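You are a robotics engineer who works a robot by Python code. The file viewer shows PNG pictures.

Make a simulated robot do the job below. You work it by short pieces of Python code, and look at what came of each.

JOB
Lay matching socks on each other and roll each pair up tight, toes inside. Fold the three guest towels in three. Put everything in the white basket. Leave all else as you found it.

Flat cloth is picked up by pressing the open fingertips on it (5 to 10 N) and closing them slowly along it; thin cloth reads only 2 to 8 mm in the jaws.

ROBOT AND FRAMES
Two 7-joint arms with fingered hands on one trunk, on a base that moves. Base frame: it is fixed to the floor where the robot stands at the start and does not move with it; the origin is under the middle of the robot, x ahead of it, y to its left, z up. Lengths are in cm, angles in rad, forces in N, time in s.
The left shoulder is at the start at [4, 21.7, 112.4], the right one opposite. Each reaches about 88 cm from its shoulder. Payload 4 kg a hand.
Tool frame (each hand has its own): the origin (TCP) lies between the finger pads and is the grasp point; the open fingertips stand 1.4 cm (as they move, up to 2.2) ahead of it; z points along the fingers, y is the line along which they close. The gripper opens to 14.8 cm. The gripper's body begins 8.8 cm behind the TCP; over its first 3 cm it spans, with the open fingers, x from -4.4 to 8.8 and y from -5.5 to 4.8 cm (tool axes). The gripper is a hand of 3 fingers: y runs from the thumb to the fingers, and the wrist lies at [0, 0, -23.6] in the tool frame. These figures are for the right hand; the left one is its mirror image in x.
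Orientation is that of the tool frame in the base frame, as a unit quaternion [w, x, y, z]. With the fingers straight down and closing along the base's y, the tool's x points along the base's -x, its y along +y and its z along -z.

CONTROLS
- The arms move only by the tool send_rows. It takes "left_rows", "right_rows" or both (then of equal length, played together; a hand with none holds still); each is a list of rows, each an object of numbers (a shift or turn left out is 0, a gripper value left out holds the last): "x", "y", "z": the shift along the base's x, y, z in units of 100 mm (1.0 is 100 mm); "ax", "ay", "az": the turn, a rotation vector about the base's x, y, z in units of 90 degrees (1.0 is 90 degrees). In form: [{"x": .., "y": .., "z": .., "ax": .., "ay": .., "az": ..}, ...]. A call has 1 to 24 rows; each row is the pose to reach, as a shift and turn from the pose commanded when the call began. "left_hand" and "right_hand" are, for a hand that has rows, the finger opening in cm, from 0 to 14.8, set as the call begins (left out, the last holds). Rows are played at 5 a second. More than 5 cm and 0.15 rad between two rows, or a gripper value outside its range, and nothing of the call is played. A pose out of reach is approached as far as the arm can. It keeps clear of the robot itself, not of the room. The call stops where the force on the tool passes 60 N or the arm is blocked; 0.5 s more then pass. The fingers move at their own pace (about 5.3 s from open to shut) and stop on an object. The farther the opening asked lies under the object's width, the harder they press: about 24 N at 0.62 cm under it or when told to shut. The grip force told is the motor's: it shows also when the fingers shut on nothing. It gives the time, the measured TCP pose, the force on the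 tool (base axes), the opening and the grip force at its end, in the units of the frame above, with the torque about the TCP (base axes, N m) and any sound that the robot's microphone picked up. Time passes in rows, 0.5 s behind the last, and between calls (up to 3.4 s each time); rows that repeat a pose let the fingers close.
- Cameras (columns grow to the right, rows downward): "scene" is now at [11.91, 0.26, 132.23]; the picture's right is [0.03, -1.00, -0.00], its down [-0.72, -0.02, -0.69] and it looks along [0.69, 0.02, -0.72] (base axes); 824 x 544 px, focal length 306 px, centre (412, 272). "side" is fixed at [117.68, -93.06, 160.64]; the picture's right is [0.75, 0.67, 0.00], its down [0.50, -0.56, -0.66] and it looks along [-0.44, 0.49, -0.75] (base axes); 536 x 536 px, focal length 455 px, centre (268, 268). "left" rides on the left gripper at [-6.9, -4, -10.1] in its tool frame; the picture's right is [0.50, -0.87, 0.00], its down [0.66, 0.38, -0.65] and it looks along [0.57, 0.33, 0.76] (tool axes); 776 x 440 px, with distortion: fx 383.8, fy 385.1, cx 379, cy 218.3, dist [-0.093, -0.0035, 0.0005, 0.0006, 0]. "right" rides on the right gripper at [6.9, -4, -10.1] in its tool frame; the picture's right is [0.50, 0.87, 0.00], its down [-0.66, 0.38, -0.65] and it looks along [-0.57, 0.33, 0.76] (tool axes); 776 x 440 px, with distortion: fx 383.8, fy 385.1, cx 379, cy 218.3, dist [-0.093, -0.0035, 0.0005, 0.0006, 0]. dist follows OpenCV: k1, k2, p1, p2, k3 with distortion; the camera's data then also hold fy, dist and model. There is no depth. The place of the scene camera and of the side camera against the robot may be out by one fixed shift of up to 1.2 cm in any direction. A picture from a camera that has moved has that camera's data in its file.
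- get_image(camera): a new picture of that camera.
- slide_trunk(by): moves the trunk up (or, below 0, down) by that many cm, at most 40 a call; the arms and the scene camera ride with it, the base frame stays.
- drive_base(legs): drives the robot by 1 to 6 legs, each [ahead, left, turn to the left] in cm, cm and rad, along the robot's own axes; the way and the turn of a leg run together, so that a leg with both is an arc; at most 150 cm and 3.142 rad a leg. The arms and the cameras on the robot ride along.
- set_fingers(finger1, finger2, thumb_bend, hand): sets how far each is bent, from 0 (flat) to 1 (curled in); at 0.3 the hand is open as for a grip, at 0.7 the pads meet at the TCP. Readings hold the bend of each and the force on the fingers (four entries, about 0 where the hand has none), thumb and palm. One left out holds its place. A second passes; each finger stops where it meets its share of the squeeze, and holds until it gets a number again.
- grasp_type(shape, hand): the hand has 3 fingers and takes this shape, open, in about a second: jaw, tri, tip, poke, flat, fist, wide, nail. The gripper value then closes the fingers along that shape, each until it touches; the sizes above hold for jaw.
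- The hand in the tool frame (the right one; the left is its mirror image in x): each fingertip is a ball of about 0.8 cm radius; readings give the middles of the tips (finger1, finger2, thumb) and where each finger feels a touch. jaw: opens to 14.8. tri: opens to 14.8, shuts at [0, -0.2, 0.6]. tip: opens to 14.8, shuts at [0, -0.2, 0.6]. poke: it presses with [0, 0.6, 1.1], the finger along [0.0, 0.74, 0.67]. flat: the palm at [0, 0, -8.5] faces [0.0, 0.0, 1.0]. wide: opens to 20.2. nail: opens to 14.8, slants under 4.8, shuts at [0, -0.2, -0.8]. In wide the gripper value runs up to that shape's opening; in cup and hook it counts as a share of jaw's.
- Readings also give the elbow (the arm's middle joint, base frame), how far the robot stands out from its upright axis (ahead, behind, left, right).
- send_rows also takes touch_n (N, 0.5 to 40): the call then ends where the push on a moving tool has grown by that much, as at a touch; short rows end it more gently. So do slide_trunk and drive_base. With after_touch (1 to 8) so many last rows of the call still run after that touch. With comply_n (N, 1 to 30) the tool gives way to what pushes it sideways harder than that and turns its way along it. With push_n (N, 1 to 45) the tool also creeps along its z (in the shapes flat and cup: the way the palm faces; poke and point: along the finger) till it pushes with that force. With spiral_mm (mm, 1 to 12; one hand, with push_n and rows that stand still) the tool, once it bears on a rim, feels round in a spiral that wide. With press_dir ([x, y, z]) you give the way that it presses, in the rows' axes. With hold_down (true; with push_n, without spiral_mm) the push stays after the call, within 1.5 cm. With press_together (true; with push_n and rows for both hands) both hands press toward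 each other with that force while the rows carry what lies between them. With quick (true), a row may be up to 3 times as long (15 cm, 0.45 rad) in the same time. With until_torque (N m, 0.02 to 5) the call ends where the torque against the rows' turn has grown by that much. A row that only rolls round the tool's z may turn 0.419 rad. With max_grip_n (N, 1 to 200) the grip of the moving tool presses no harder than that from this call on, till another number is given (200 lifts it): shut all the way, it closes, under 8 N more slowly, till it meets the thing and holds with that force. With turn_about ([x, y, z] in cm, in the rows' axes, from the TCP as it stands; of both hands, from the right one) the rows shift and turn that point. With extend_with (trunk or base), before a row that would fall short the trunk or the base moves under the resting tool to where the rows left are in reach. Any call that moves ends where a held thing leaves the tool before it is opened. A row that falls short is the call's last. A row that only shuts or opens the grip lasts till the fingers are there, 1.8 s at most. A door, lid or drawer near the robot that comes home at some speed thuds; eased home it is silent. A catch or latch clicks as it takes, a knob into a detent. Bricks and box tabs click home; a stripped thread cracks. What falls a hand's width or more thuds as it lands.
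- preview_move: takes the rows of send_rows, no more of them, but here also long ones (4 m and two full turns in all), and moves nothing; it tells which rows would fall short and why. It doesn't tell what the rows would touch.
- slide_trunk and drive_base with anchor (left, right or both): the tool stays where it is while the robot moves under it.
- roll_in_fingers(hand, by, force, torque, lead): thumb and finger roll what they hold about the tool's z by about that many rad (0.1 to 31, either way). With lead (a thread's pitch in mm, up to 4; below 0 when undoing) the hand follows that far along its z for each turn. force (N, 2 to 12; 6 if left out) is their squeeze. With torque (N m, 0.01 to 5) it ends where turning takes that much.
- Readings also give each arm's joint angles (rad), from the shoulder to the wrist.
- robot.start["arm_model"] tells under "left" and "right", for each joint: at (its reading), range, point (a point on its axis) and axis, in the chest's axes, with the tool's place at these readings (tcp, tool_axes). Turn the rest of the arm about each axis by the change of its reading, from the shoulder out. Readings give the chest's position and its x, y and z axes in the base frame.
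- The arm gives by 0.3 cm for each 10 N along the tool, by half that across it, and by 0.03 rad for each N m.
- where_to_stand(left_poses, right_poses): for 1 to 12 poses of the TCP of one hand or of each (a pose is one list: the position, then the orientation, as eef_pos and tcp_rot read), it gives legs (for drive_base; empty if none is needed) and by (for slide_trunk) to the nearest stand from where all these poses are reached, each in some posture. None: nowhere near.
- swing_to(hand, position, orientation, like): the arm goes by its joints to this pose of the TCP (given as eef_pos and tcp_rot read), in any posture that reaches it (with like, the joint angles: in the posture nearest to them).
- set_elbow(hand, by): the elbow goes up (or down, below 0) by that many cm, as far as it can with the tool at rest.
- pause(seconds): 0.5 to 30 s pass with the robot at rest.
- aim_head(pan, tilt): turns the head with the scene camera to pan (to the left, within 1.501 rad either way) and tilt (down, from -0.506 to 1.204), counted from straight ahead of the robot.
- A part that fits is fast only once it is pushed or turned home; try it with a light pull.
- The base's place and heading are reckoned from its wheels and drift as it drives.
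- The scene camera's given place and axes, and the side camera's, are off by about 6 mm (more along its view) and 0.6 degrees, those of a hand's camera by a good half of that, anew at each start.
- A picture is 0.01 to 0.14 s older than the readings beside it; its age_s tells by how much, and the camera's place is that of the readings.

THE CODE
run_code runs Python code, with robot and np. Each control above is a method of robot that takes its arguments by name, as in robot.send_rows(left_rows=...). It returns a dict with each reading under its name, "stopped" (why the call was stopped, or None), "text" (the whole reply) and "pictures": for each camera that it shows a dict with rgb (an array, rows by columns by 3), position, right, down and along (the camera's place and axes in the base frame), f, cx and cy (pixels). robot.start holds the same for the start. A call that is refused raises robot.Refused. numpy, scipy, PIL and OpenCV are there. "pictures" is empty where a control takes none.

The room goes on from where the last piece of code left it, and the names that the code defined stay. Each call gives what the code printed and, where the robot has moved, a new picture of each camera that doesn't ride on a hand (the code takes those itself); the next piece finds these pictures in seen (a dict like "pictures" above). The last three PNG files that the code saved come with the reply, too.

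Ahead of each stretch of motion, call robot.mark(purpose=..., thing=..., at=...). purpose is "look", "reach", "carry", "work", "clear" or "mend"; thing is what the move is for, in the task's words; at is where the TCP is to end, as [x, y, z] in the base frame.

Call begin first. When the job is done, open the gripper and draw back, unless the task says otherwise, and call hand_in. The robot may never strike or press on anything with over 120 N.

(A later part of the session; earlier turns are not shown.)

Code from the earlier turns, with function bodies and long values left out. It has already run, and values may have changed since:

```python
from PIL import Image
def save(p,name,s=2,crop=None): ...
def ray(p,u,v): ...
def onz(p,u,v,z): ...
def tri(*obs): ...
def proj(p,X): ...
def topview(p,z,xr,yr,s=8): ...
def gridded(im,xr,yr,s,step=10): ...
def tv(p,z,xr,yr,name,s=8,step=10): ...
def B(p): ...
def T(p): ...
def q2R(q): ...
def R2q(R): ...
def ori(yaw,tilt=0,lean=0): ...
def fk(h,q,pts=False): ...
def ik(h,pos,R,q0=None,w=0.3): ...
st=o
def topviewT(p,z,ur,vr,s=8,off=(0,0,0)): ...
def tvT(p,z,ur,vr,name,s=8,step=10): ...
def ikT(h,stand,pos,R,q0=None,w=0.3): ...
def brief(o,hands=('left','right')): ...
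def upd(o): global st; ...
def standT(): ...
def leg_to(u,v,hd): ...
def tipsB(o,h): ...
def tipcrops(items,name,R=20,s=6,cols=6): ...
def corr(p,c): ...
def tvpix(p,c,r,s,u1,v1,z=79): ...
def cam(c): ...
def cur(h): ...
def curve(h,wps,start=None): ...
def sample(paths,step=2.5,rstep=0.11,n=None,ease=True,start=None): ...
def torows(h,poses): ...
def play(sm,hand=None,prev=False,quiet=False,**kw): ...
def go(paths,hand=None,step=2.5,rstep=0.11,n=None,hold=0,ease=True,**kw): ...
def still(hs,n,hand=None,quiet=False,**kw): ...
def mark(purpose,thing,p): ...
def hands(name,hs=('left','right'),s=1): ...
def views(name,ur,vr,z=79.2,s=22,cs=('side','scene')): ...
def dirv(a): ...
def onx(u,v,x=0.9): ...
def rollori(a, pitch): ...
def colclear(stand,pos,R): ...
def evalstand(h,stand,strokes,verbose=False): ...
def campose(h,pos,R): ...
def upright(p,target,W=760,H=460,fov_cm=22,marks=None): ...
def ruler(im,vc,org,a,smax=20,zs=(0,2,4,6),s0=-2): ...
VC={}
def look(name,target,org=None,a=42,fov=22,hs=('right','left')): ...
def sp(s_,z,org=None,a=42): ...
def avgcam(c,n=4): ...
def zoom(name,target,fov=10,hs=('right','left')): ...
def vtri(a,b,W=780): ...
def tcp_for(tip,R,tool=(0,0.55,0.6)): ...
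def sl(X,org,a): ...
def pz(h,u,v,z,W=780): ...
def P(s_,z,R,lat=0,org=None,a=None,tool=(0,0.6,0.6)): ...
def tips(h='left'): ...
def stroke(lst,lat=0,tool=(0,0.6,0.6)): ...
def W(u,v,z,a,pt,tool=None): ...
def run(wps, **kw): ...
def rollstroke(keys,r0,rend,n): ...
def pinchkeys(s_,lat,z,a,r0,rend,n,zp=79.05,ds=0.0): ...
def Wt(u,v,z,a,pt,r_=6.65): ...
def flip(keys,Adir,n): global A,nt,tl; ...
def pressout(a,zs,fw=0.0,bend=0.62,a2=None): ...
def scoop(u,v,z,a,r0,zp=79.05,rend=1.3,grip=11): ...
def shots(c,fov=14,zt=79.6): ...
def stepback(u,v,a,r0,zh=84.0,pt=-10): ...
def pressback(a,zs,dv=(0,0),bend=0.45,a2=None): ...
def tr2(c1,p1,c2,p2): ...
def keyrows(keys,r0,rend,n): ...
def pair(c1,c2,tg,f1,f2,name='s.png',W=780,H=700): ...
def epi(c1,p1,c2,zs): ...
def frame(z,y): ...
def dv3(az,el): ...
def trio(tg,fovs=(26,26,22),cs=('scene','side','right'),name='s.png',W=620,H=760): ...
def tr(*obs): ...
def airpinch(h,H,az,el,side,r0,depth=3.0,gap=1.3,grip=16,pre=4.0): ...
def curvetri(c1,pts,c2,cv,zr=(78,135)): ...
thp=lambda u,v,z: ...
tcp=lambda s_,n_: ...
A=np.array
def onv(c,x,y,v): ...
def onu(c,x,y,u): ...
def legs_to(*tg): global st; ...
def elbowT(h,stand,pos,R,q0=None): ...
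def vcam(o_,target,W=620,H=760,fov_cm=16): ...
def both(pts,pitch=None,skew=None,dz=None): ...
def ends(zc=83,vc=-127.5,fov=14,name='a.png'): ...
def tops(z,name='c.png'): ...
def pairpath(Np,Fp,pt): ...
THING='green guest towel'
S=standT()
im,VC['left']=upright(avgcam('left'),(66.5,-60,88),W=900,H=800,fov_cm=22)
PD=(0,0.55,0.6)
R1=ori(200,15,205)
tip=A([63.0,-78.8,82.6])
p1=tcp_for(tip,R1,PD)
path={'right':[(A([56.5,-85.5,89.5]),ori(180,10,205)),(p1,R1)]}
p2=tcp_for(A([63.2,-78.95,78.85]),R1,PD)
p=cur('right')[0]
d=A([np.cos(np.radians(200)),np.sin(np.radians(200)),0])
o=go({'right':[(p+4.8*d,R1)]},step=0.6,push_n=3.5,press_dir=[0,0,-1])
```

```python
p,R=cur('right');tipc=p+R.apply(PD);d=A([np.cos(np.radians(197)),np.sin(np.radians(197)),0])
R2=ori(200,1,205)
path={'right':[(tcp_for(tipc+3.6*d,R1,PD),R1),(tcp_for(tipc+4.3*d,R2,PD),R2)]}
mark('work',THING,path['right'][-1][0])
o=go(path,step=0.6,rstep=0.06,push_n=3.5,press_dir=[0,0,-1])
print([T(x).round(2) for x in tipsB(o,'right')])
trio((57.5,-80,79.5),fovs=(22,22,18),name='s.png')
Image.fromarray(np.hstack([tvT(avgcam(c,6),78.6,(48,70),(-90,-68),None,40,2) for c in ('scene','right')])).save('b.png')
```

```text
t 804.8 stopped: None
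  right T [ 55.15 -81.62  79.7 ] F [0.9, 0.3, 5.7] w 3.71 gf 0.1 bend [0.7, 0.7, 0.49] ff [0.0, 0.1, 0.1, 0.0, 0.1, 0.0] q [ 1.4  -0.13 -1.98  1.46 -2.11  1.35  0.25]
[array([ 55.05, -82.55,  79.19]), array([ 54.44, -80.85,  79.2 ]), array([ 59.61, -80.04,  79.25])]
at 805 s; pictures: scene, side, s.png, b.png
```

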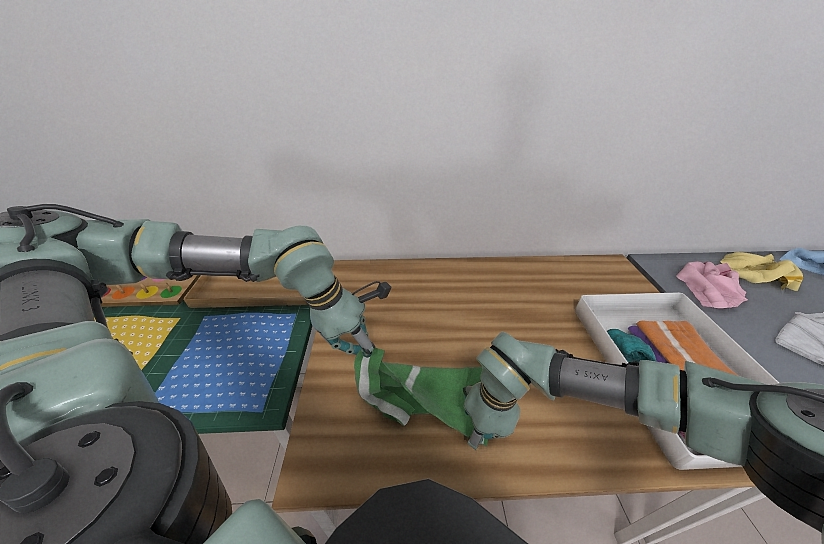

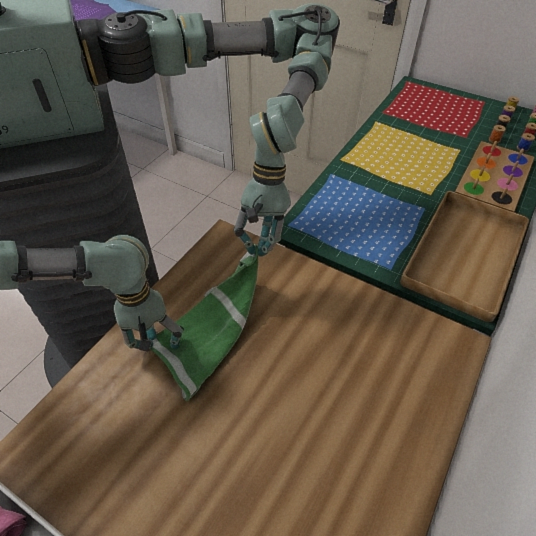

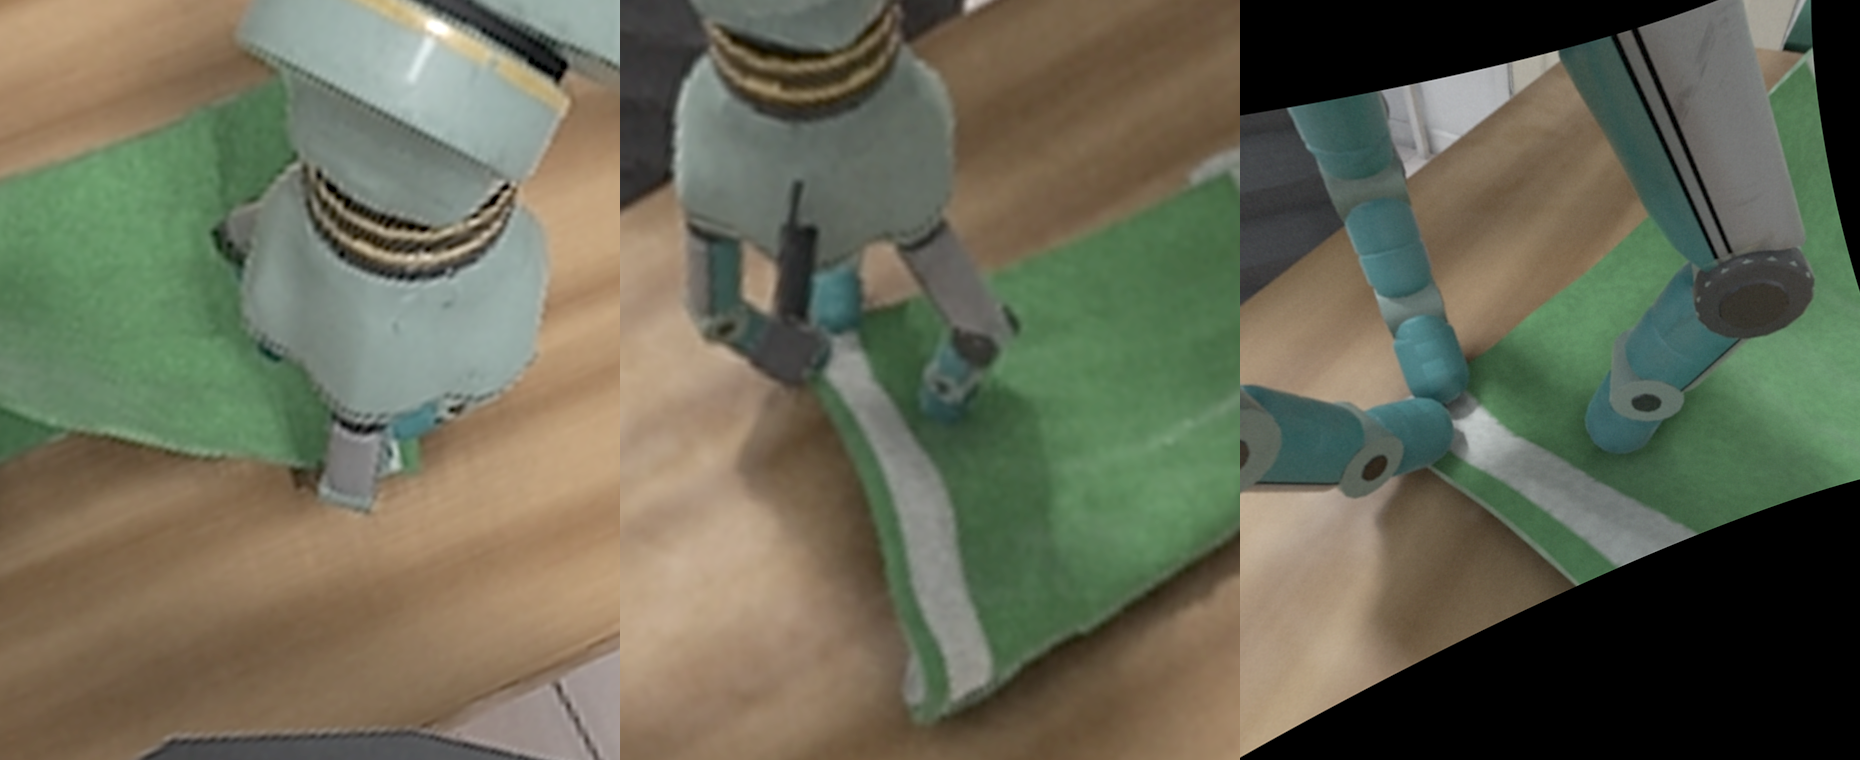

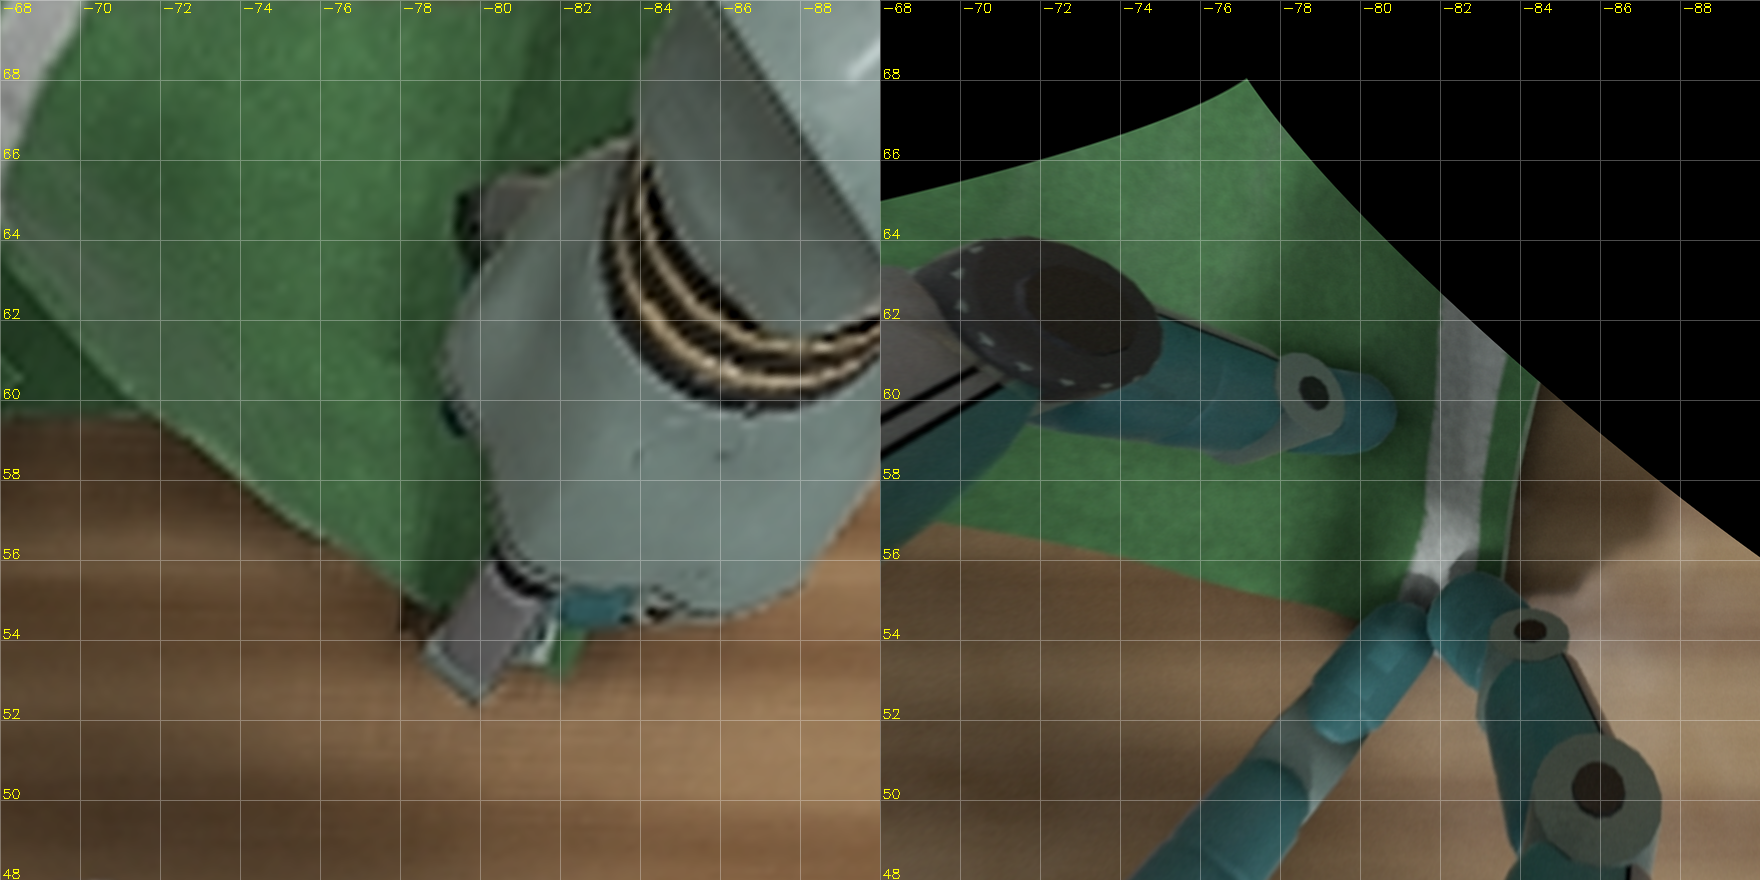

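```python
mark('work',THING,cur('right')[0])
o=still(('right',),14,hand={'right':0},push_n=7,max_grip_n=16)
print([T(x).round(2) for x in tipsB(o,'right')])
zoom('a.png',(55.5,-81.5,79.5),fov=12,hs=('right','side'))
```

```text
t 810.0 stopped: None
  right T [ 55.09 -81.6   79.98] F [-1.5, -0.7, 8.0] w 0.0 gf 16.8 bend [0.7, 0.7, 0.7] ff [0.0, 0.1, 0.1, 0.0, 0.1, 0.0] q [ 1.4  -0.13 -1.98  1.45 -2.1   1.36  0.24]
[array([ 55.09, -82.29,  79.05]), array([ 54.73, -81.29,  79.06]), array([ 55.64, -81.4 ,  79.28])]
at 810 s; pictures: scene, side, a.png
```

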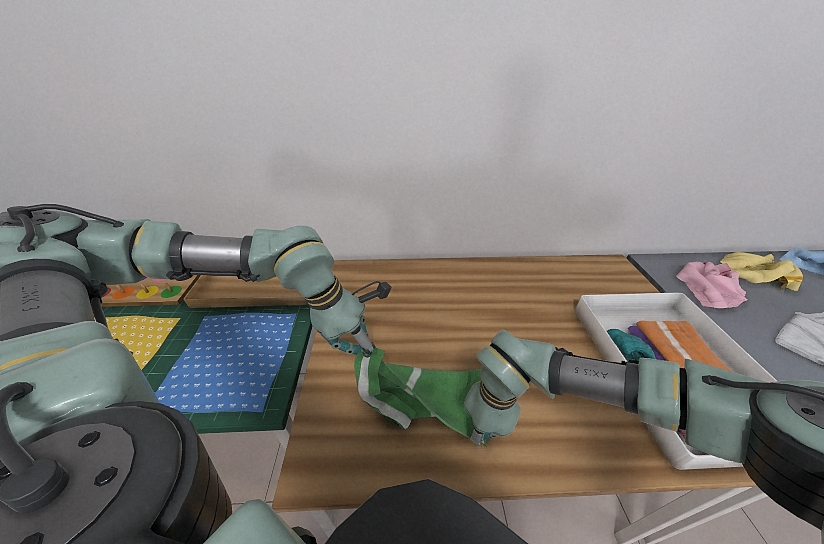

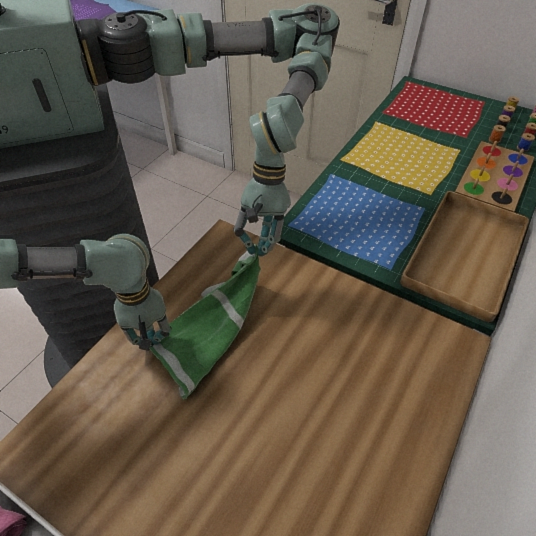

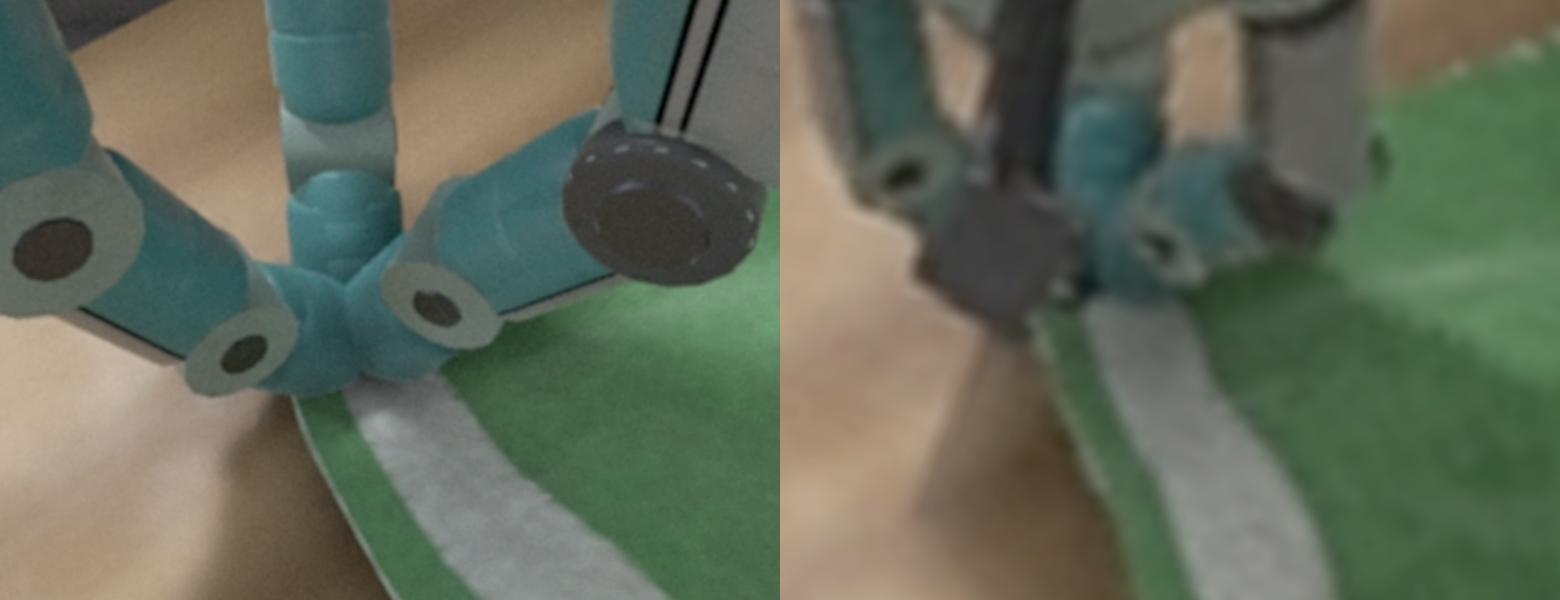

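```python
trio((59,-73,82),fovs=(40,40,30),name='s.png')
Image.fromarray(np.hstack([tvT(avgcam(c,8),78.6,(48,70),(-90,-68),None,40,2) for c in ('scene','right')])).save('b.png')
save(avgcam('left'),'a.png',2)
print(st['right_fingertips'], st['left_contact_force'])
```

```text
[[0.65, 0.25, 0.92], [-0.41, 0.25, 0.92], [0.0, -0.57, 0.71]] [0.1, -0.6, 0.2]
at 810 s; pictures: s.png, b.png, a.png
```

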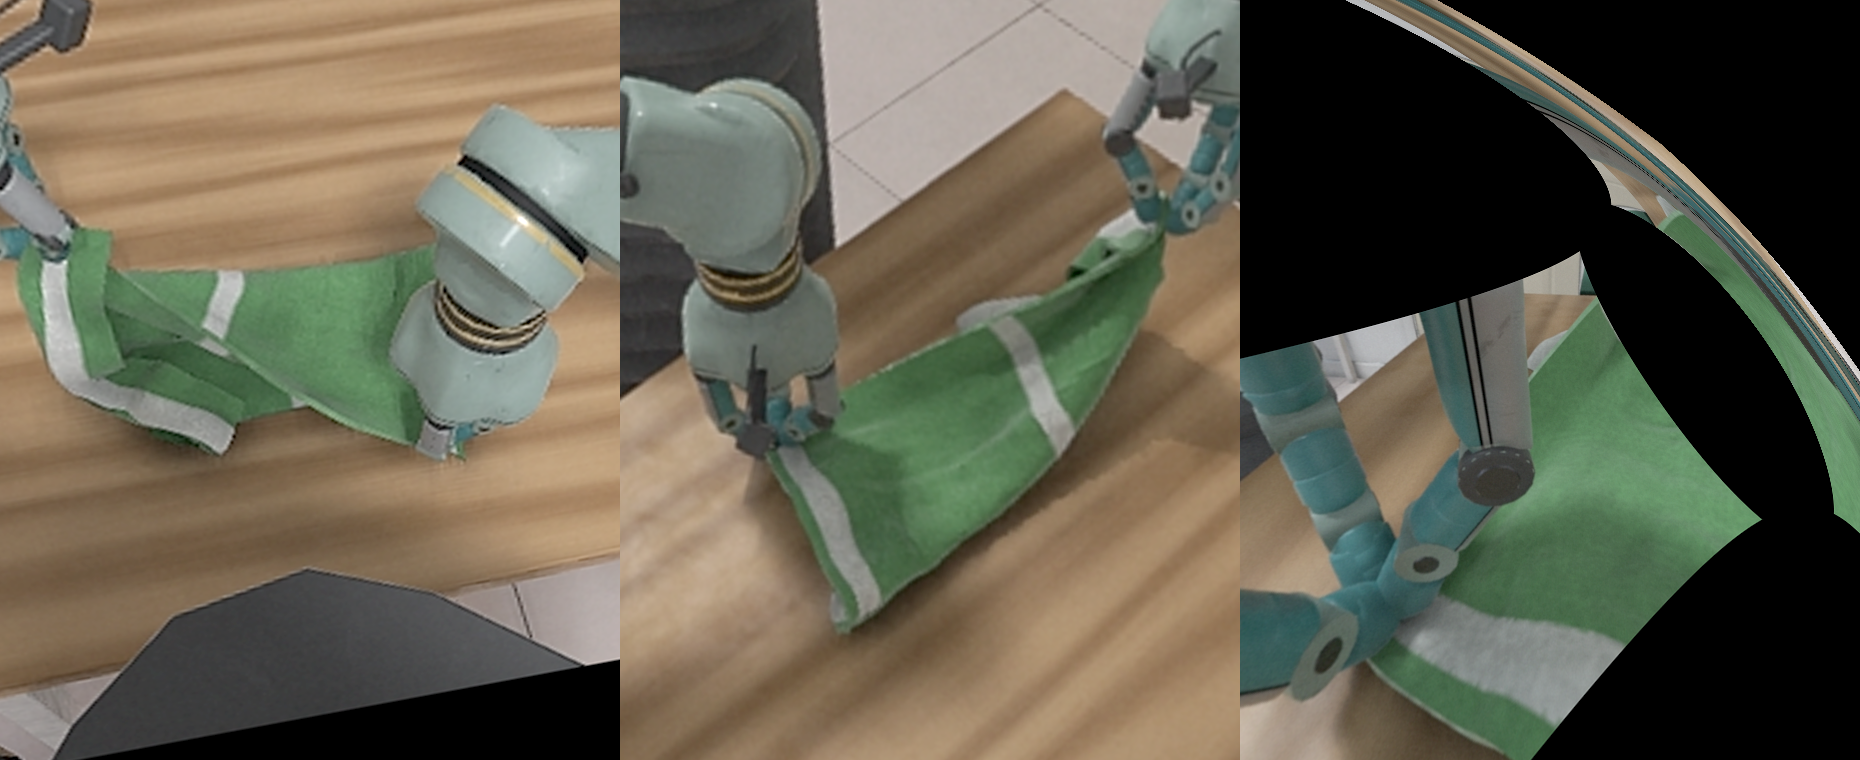

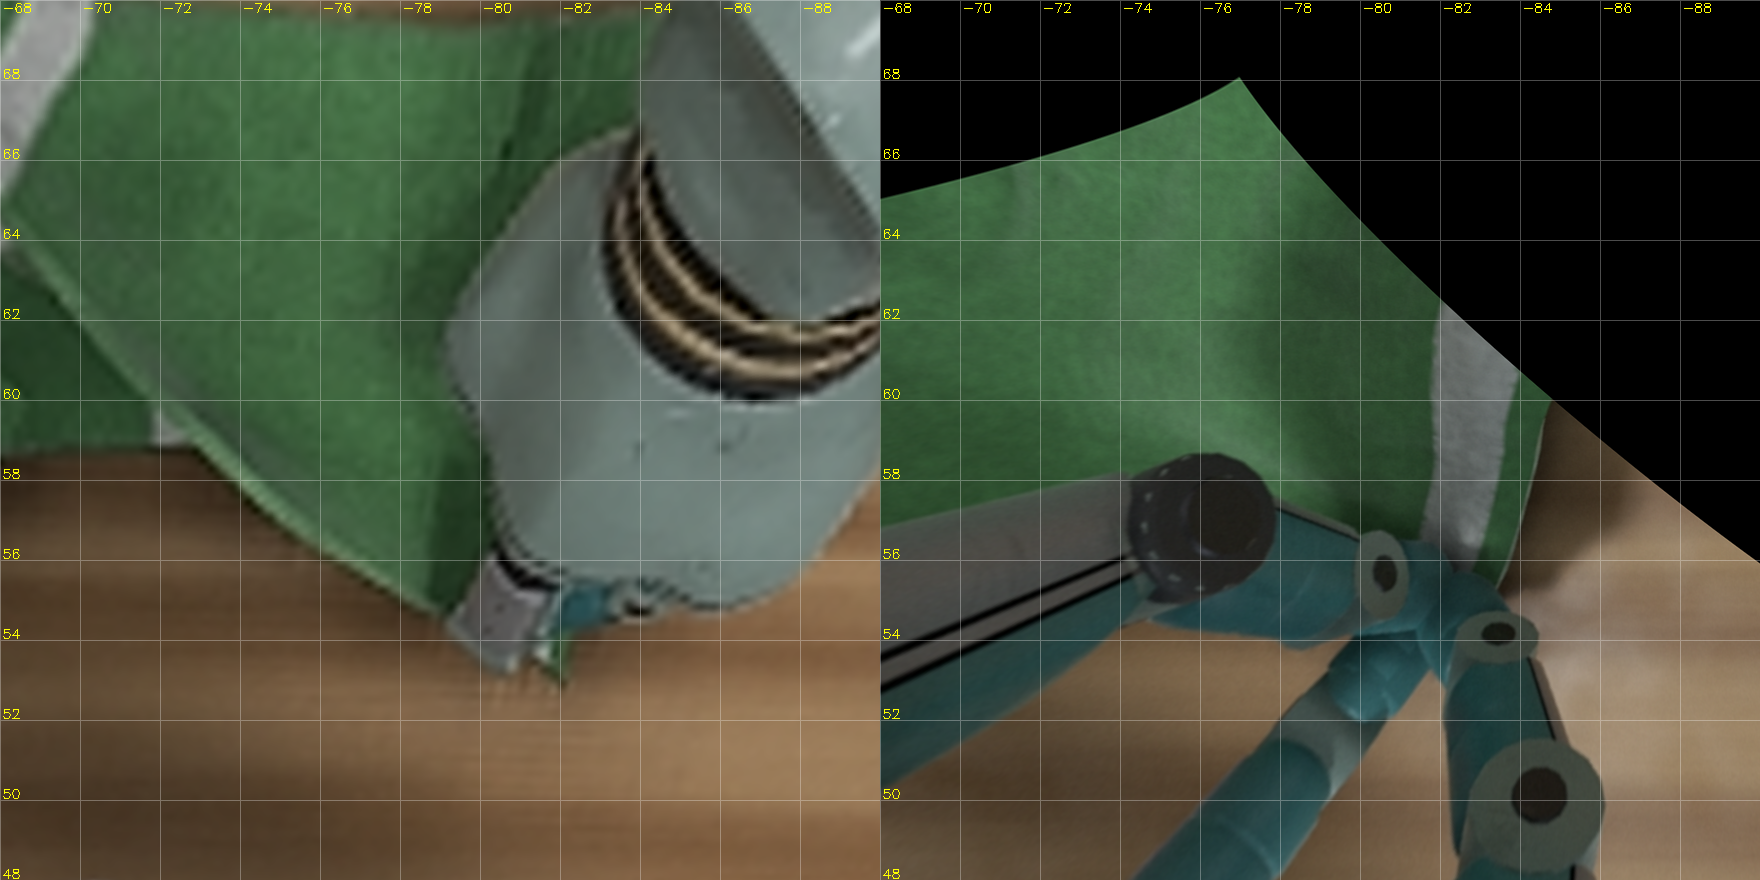

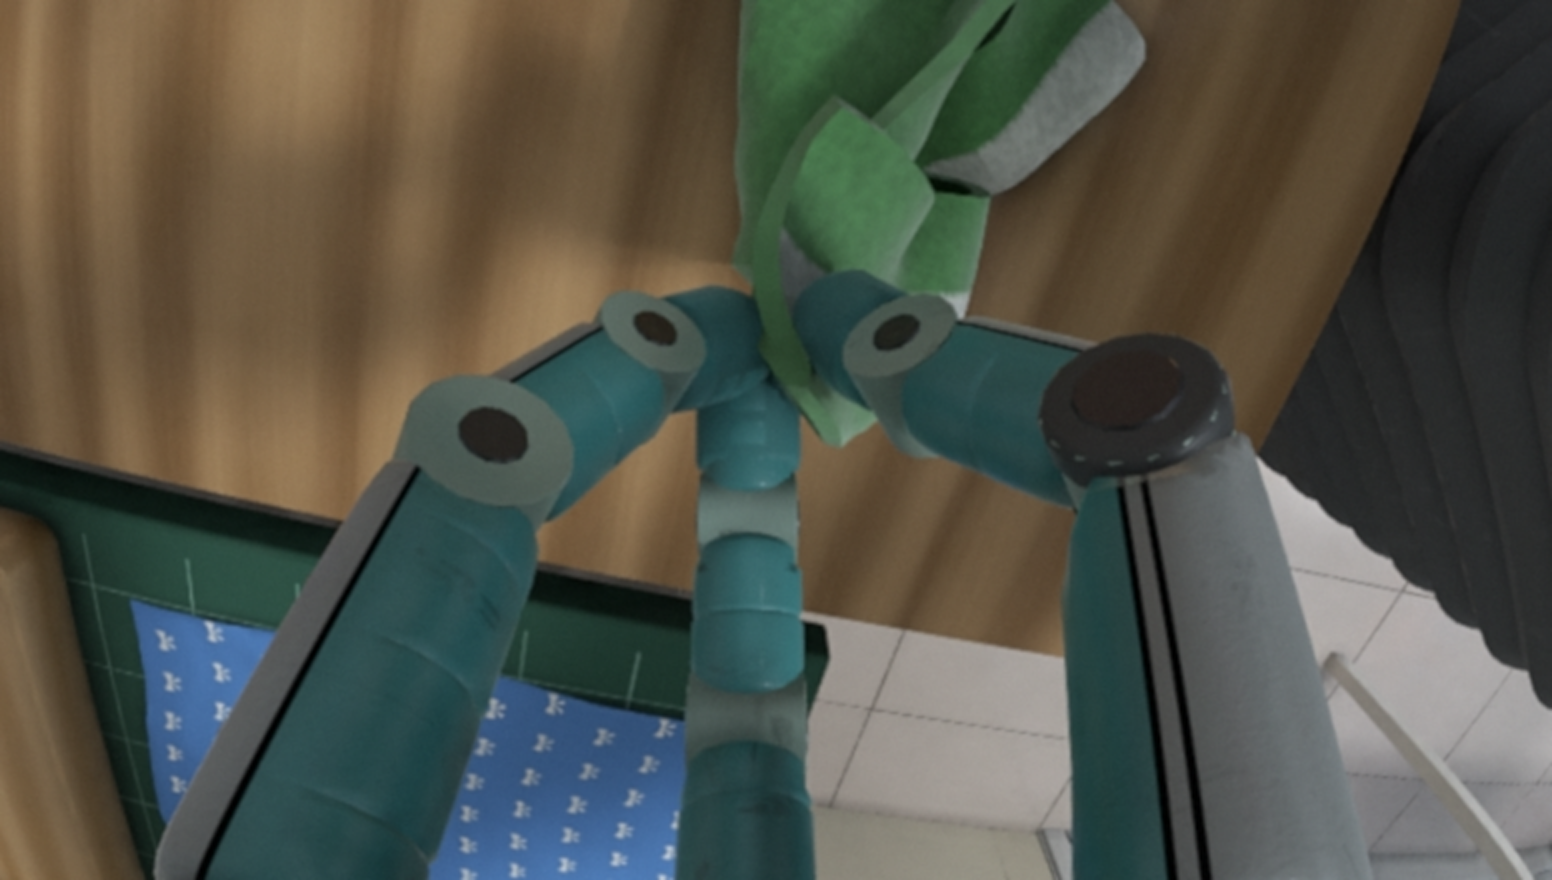

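```python
pl=A([64,-61,86.5])
mark('mend',THING,pl)
path={'left':[(pl,ori(45,16,90))]}
go(path,prev=True)
go(path,step=1.6)
o=upd(robot.set_fingers(finger1=0.68,finger2=0.68,thumb_bend=0.51,hand='right'))
print(o['right_contact_force'],[T(x).round(2) for x in tipsB(o,'right')])
trio((57.5,-79,79.5),fovs=(26,26,18),name='s.png')
Image.fromarray(np.hstack([tvT(avgcam(c,6),78.6,(48,70),(-90,-68),None,40,2) for c in ('scene','right')])).save('b.png')
```

```text
5 rows; every row is in reach
left fingertips at the last pose, as now bent (base frame): [[74.5, -48.8, 85.8], [73.9, -48.2, 85.6], [73.1, -49.9, 86.2]]
t 811.8 stopped: None
  left T [ 63.98 -60.95  86.49] F [0.4, 0.5, 0.3] w 0.1 gf 15.7 bend [0.7, 0.7, 0.65] ff [0.1, 0.0, 0.0, 0.0, 0.0, 0.0] q [ 1.29  1.42 -1.75  2.26 -2.22  1.14 -1.09]
[-0.5, -0.2, 2.2] [array([ 54.92, -82.51,  79.27]), array([ 54.35, -81.02,  79.21]), array([ 58.24, -80.51,  79.24])]
at 814 s; pictures: scene, side, s.png, b.png
```

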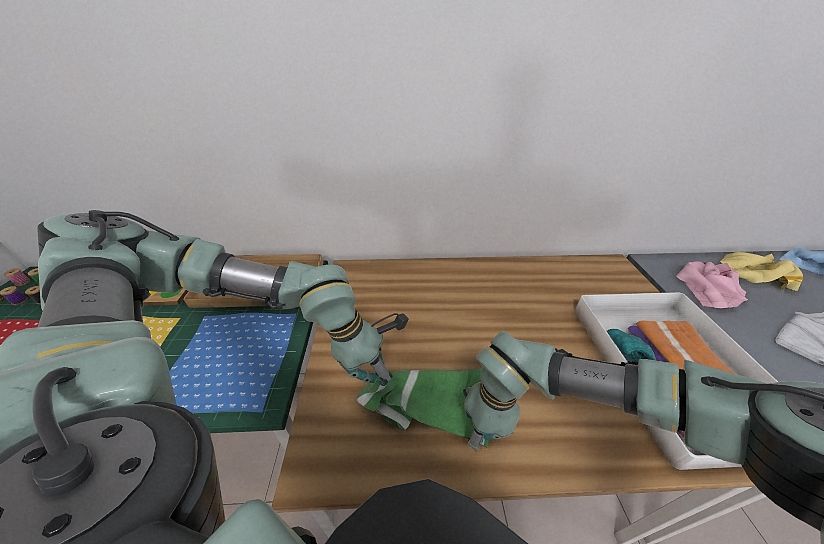

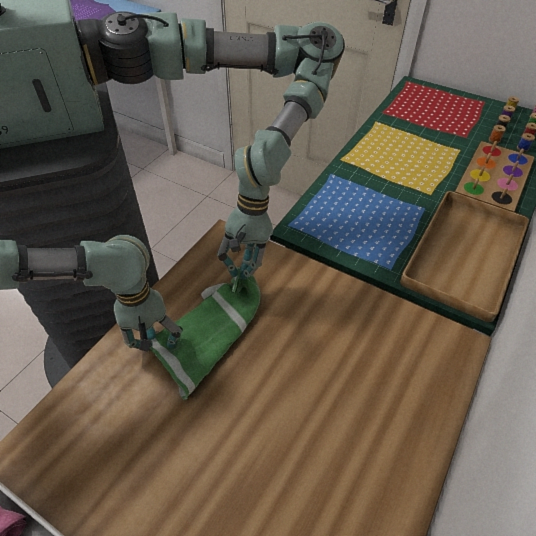

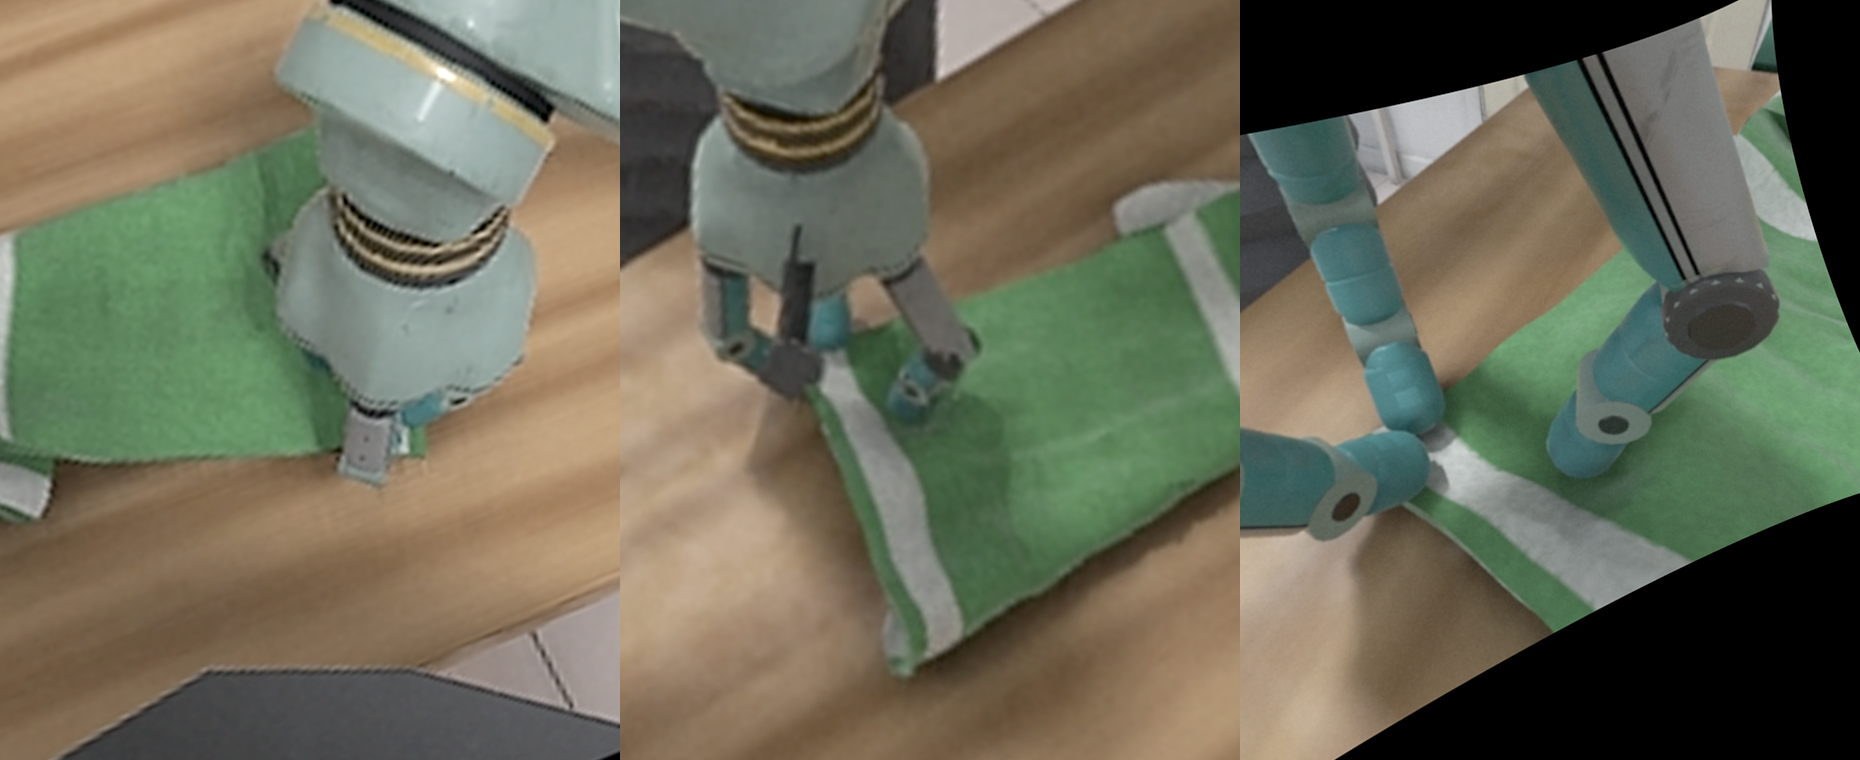

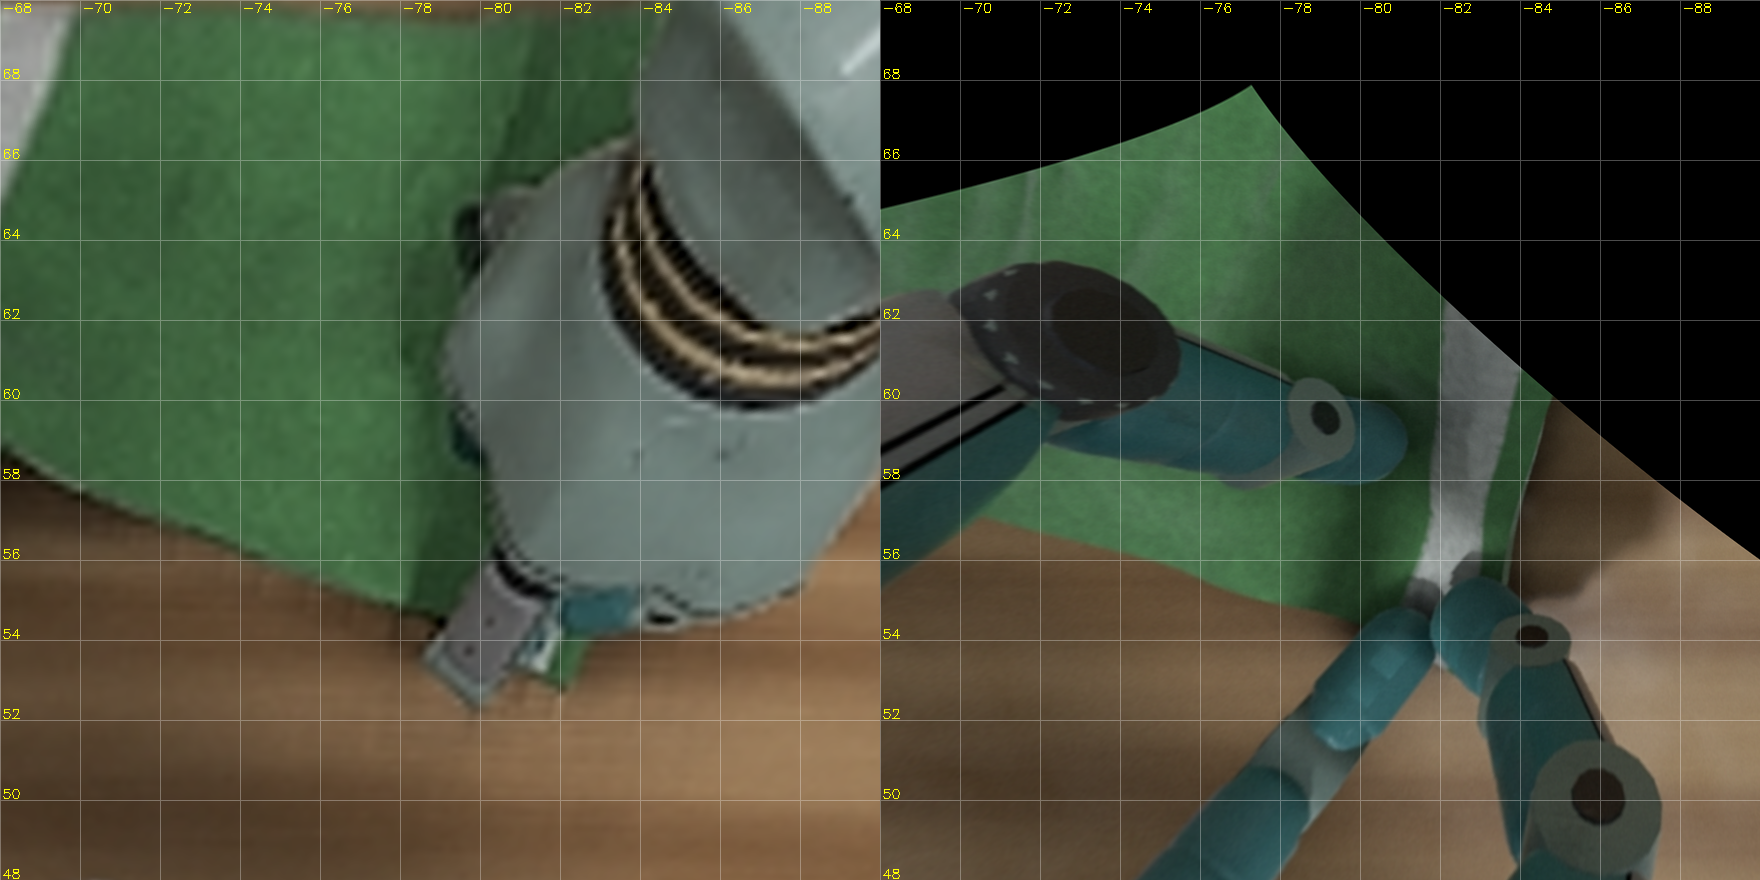

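```python
p,R=cur('right');R3=ori(200,1.5,20)
mark('mend',THING,p)
o=go({'right':[(p+A([0,0,-0.05]),R3)]},n=2,hold=2,push_n=7)
print(o['right_fingertips'],[T(x).round(2) for x in tipsB(o,'right')])
o=still(('right',),14,hand={'right':0},push_n=7,max_grip_n=16)
print([T(x).round(2) for x in tipsB(o,'right')])
zoom('a.png',(55.5,-81.5,79.5),fov=12,hs=('right','side'))
```

```text
t 814.5 stopped: None
  right T [ 55.11 -81.62  79.74] F [0.2, -0.8, 7.7] w 3.13 gf 0.0 bend [0.69, 0.69, 0.52] ff [0.1, 0.0, 0.1, 0.0, 0.1, 0.0] q [ 1.41 -0.16 -1.99  1.4  -2.07  1.4   0.2 ]
[[0.96, 0.44, 0.41], [-0.85, 0.47, 0.52], [0.02, -4.14, 0.5]] [array([ 55.01, -82.68,  79.34]), array([ 54.37, -80.99,  79.23]), array([ 59.  , -80.25,  79.16])]
t 817.5 stopped: None
  right T [ 55.09 -81.62  79.94] F [0.1, -0.2, 6.4] w 0.0 gf 16.1 bend [0.7, 0.71, 0.67] ff [0.0, 0.0, 0.0, 0.0, 0.1, 0.1] q [ 1.41 -0.17 -1.99  1.4  -2.06  1.4   0.2 ]
[array([ 55.08, -82.22,  79.16]), array([ 54.89, -81.15,  79.14]), array([ 56.47, -81.11,  79.23])]
at 818 s; pictures: scene, side, a.png
```

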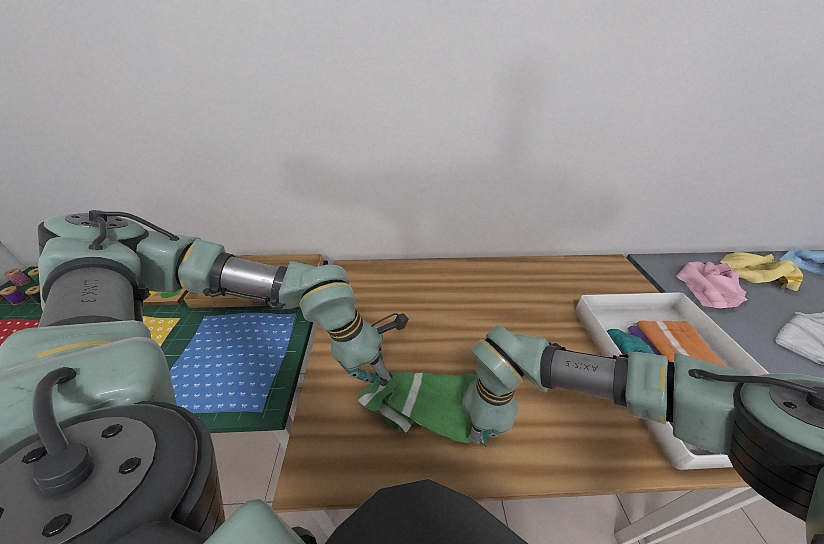

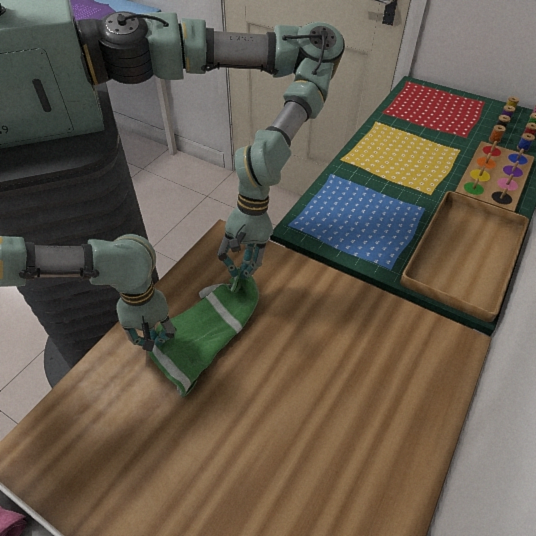

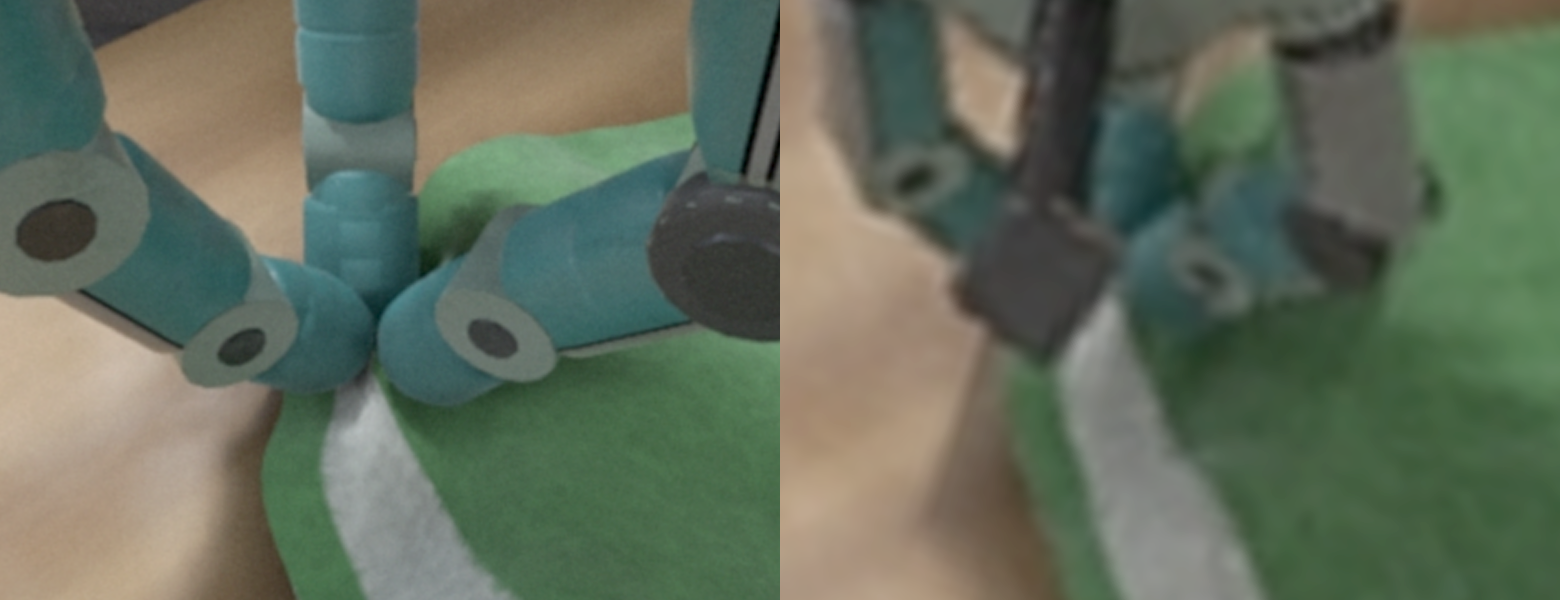

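```python
p,R=cur('right')
mark('work',THING,A([56,-83.5,87.5]))
o=go({'right':[(p+A([0,0,2]),R),(A([56,-83.5,87.5]),ori(200,3,205))]},step=1.2)
trio((58,-76,84),fovs=(40,40,24),name='s.png')
```

```text
t 819.8 stopped: None
  right T [ 56.   -83.45  87.24] F [-0.7, -0.5, -0.4] w 0.0 gf 16.8 bend [0.7, 0.71, 0.67] ff [0.1, 0.0, 0.0, 0.0, 0.0, 0.1] q [ 1.55 -0.07 -1.9   1.56 -2.03  1.42  0.21]
at 820 s; pictures: scene, side, s.png
```

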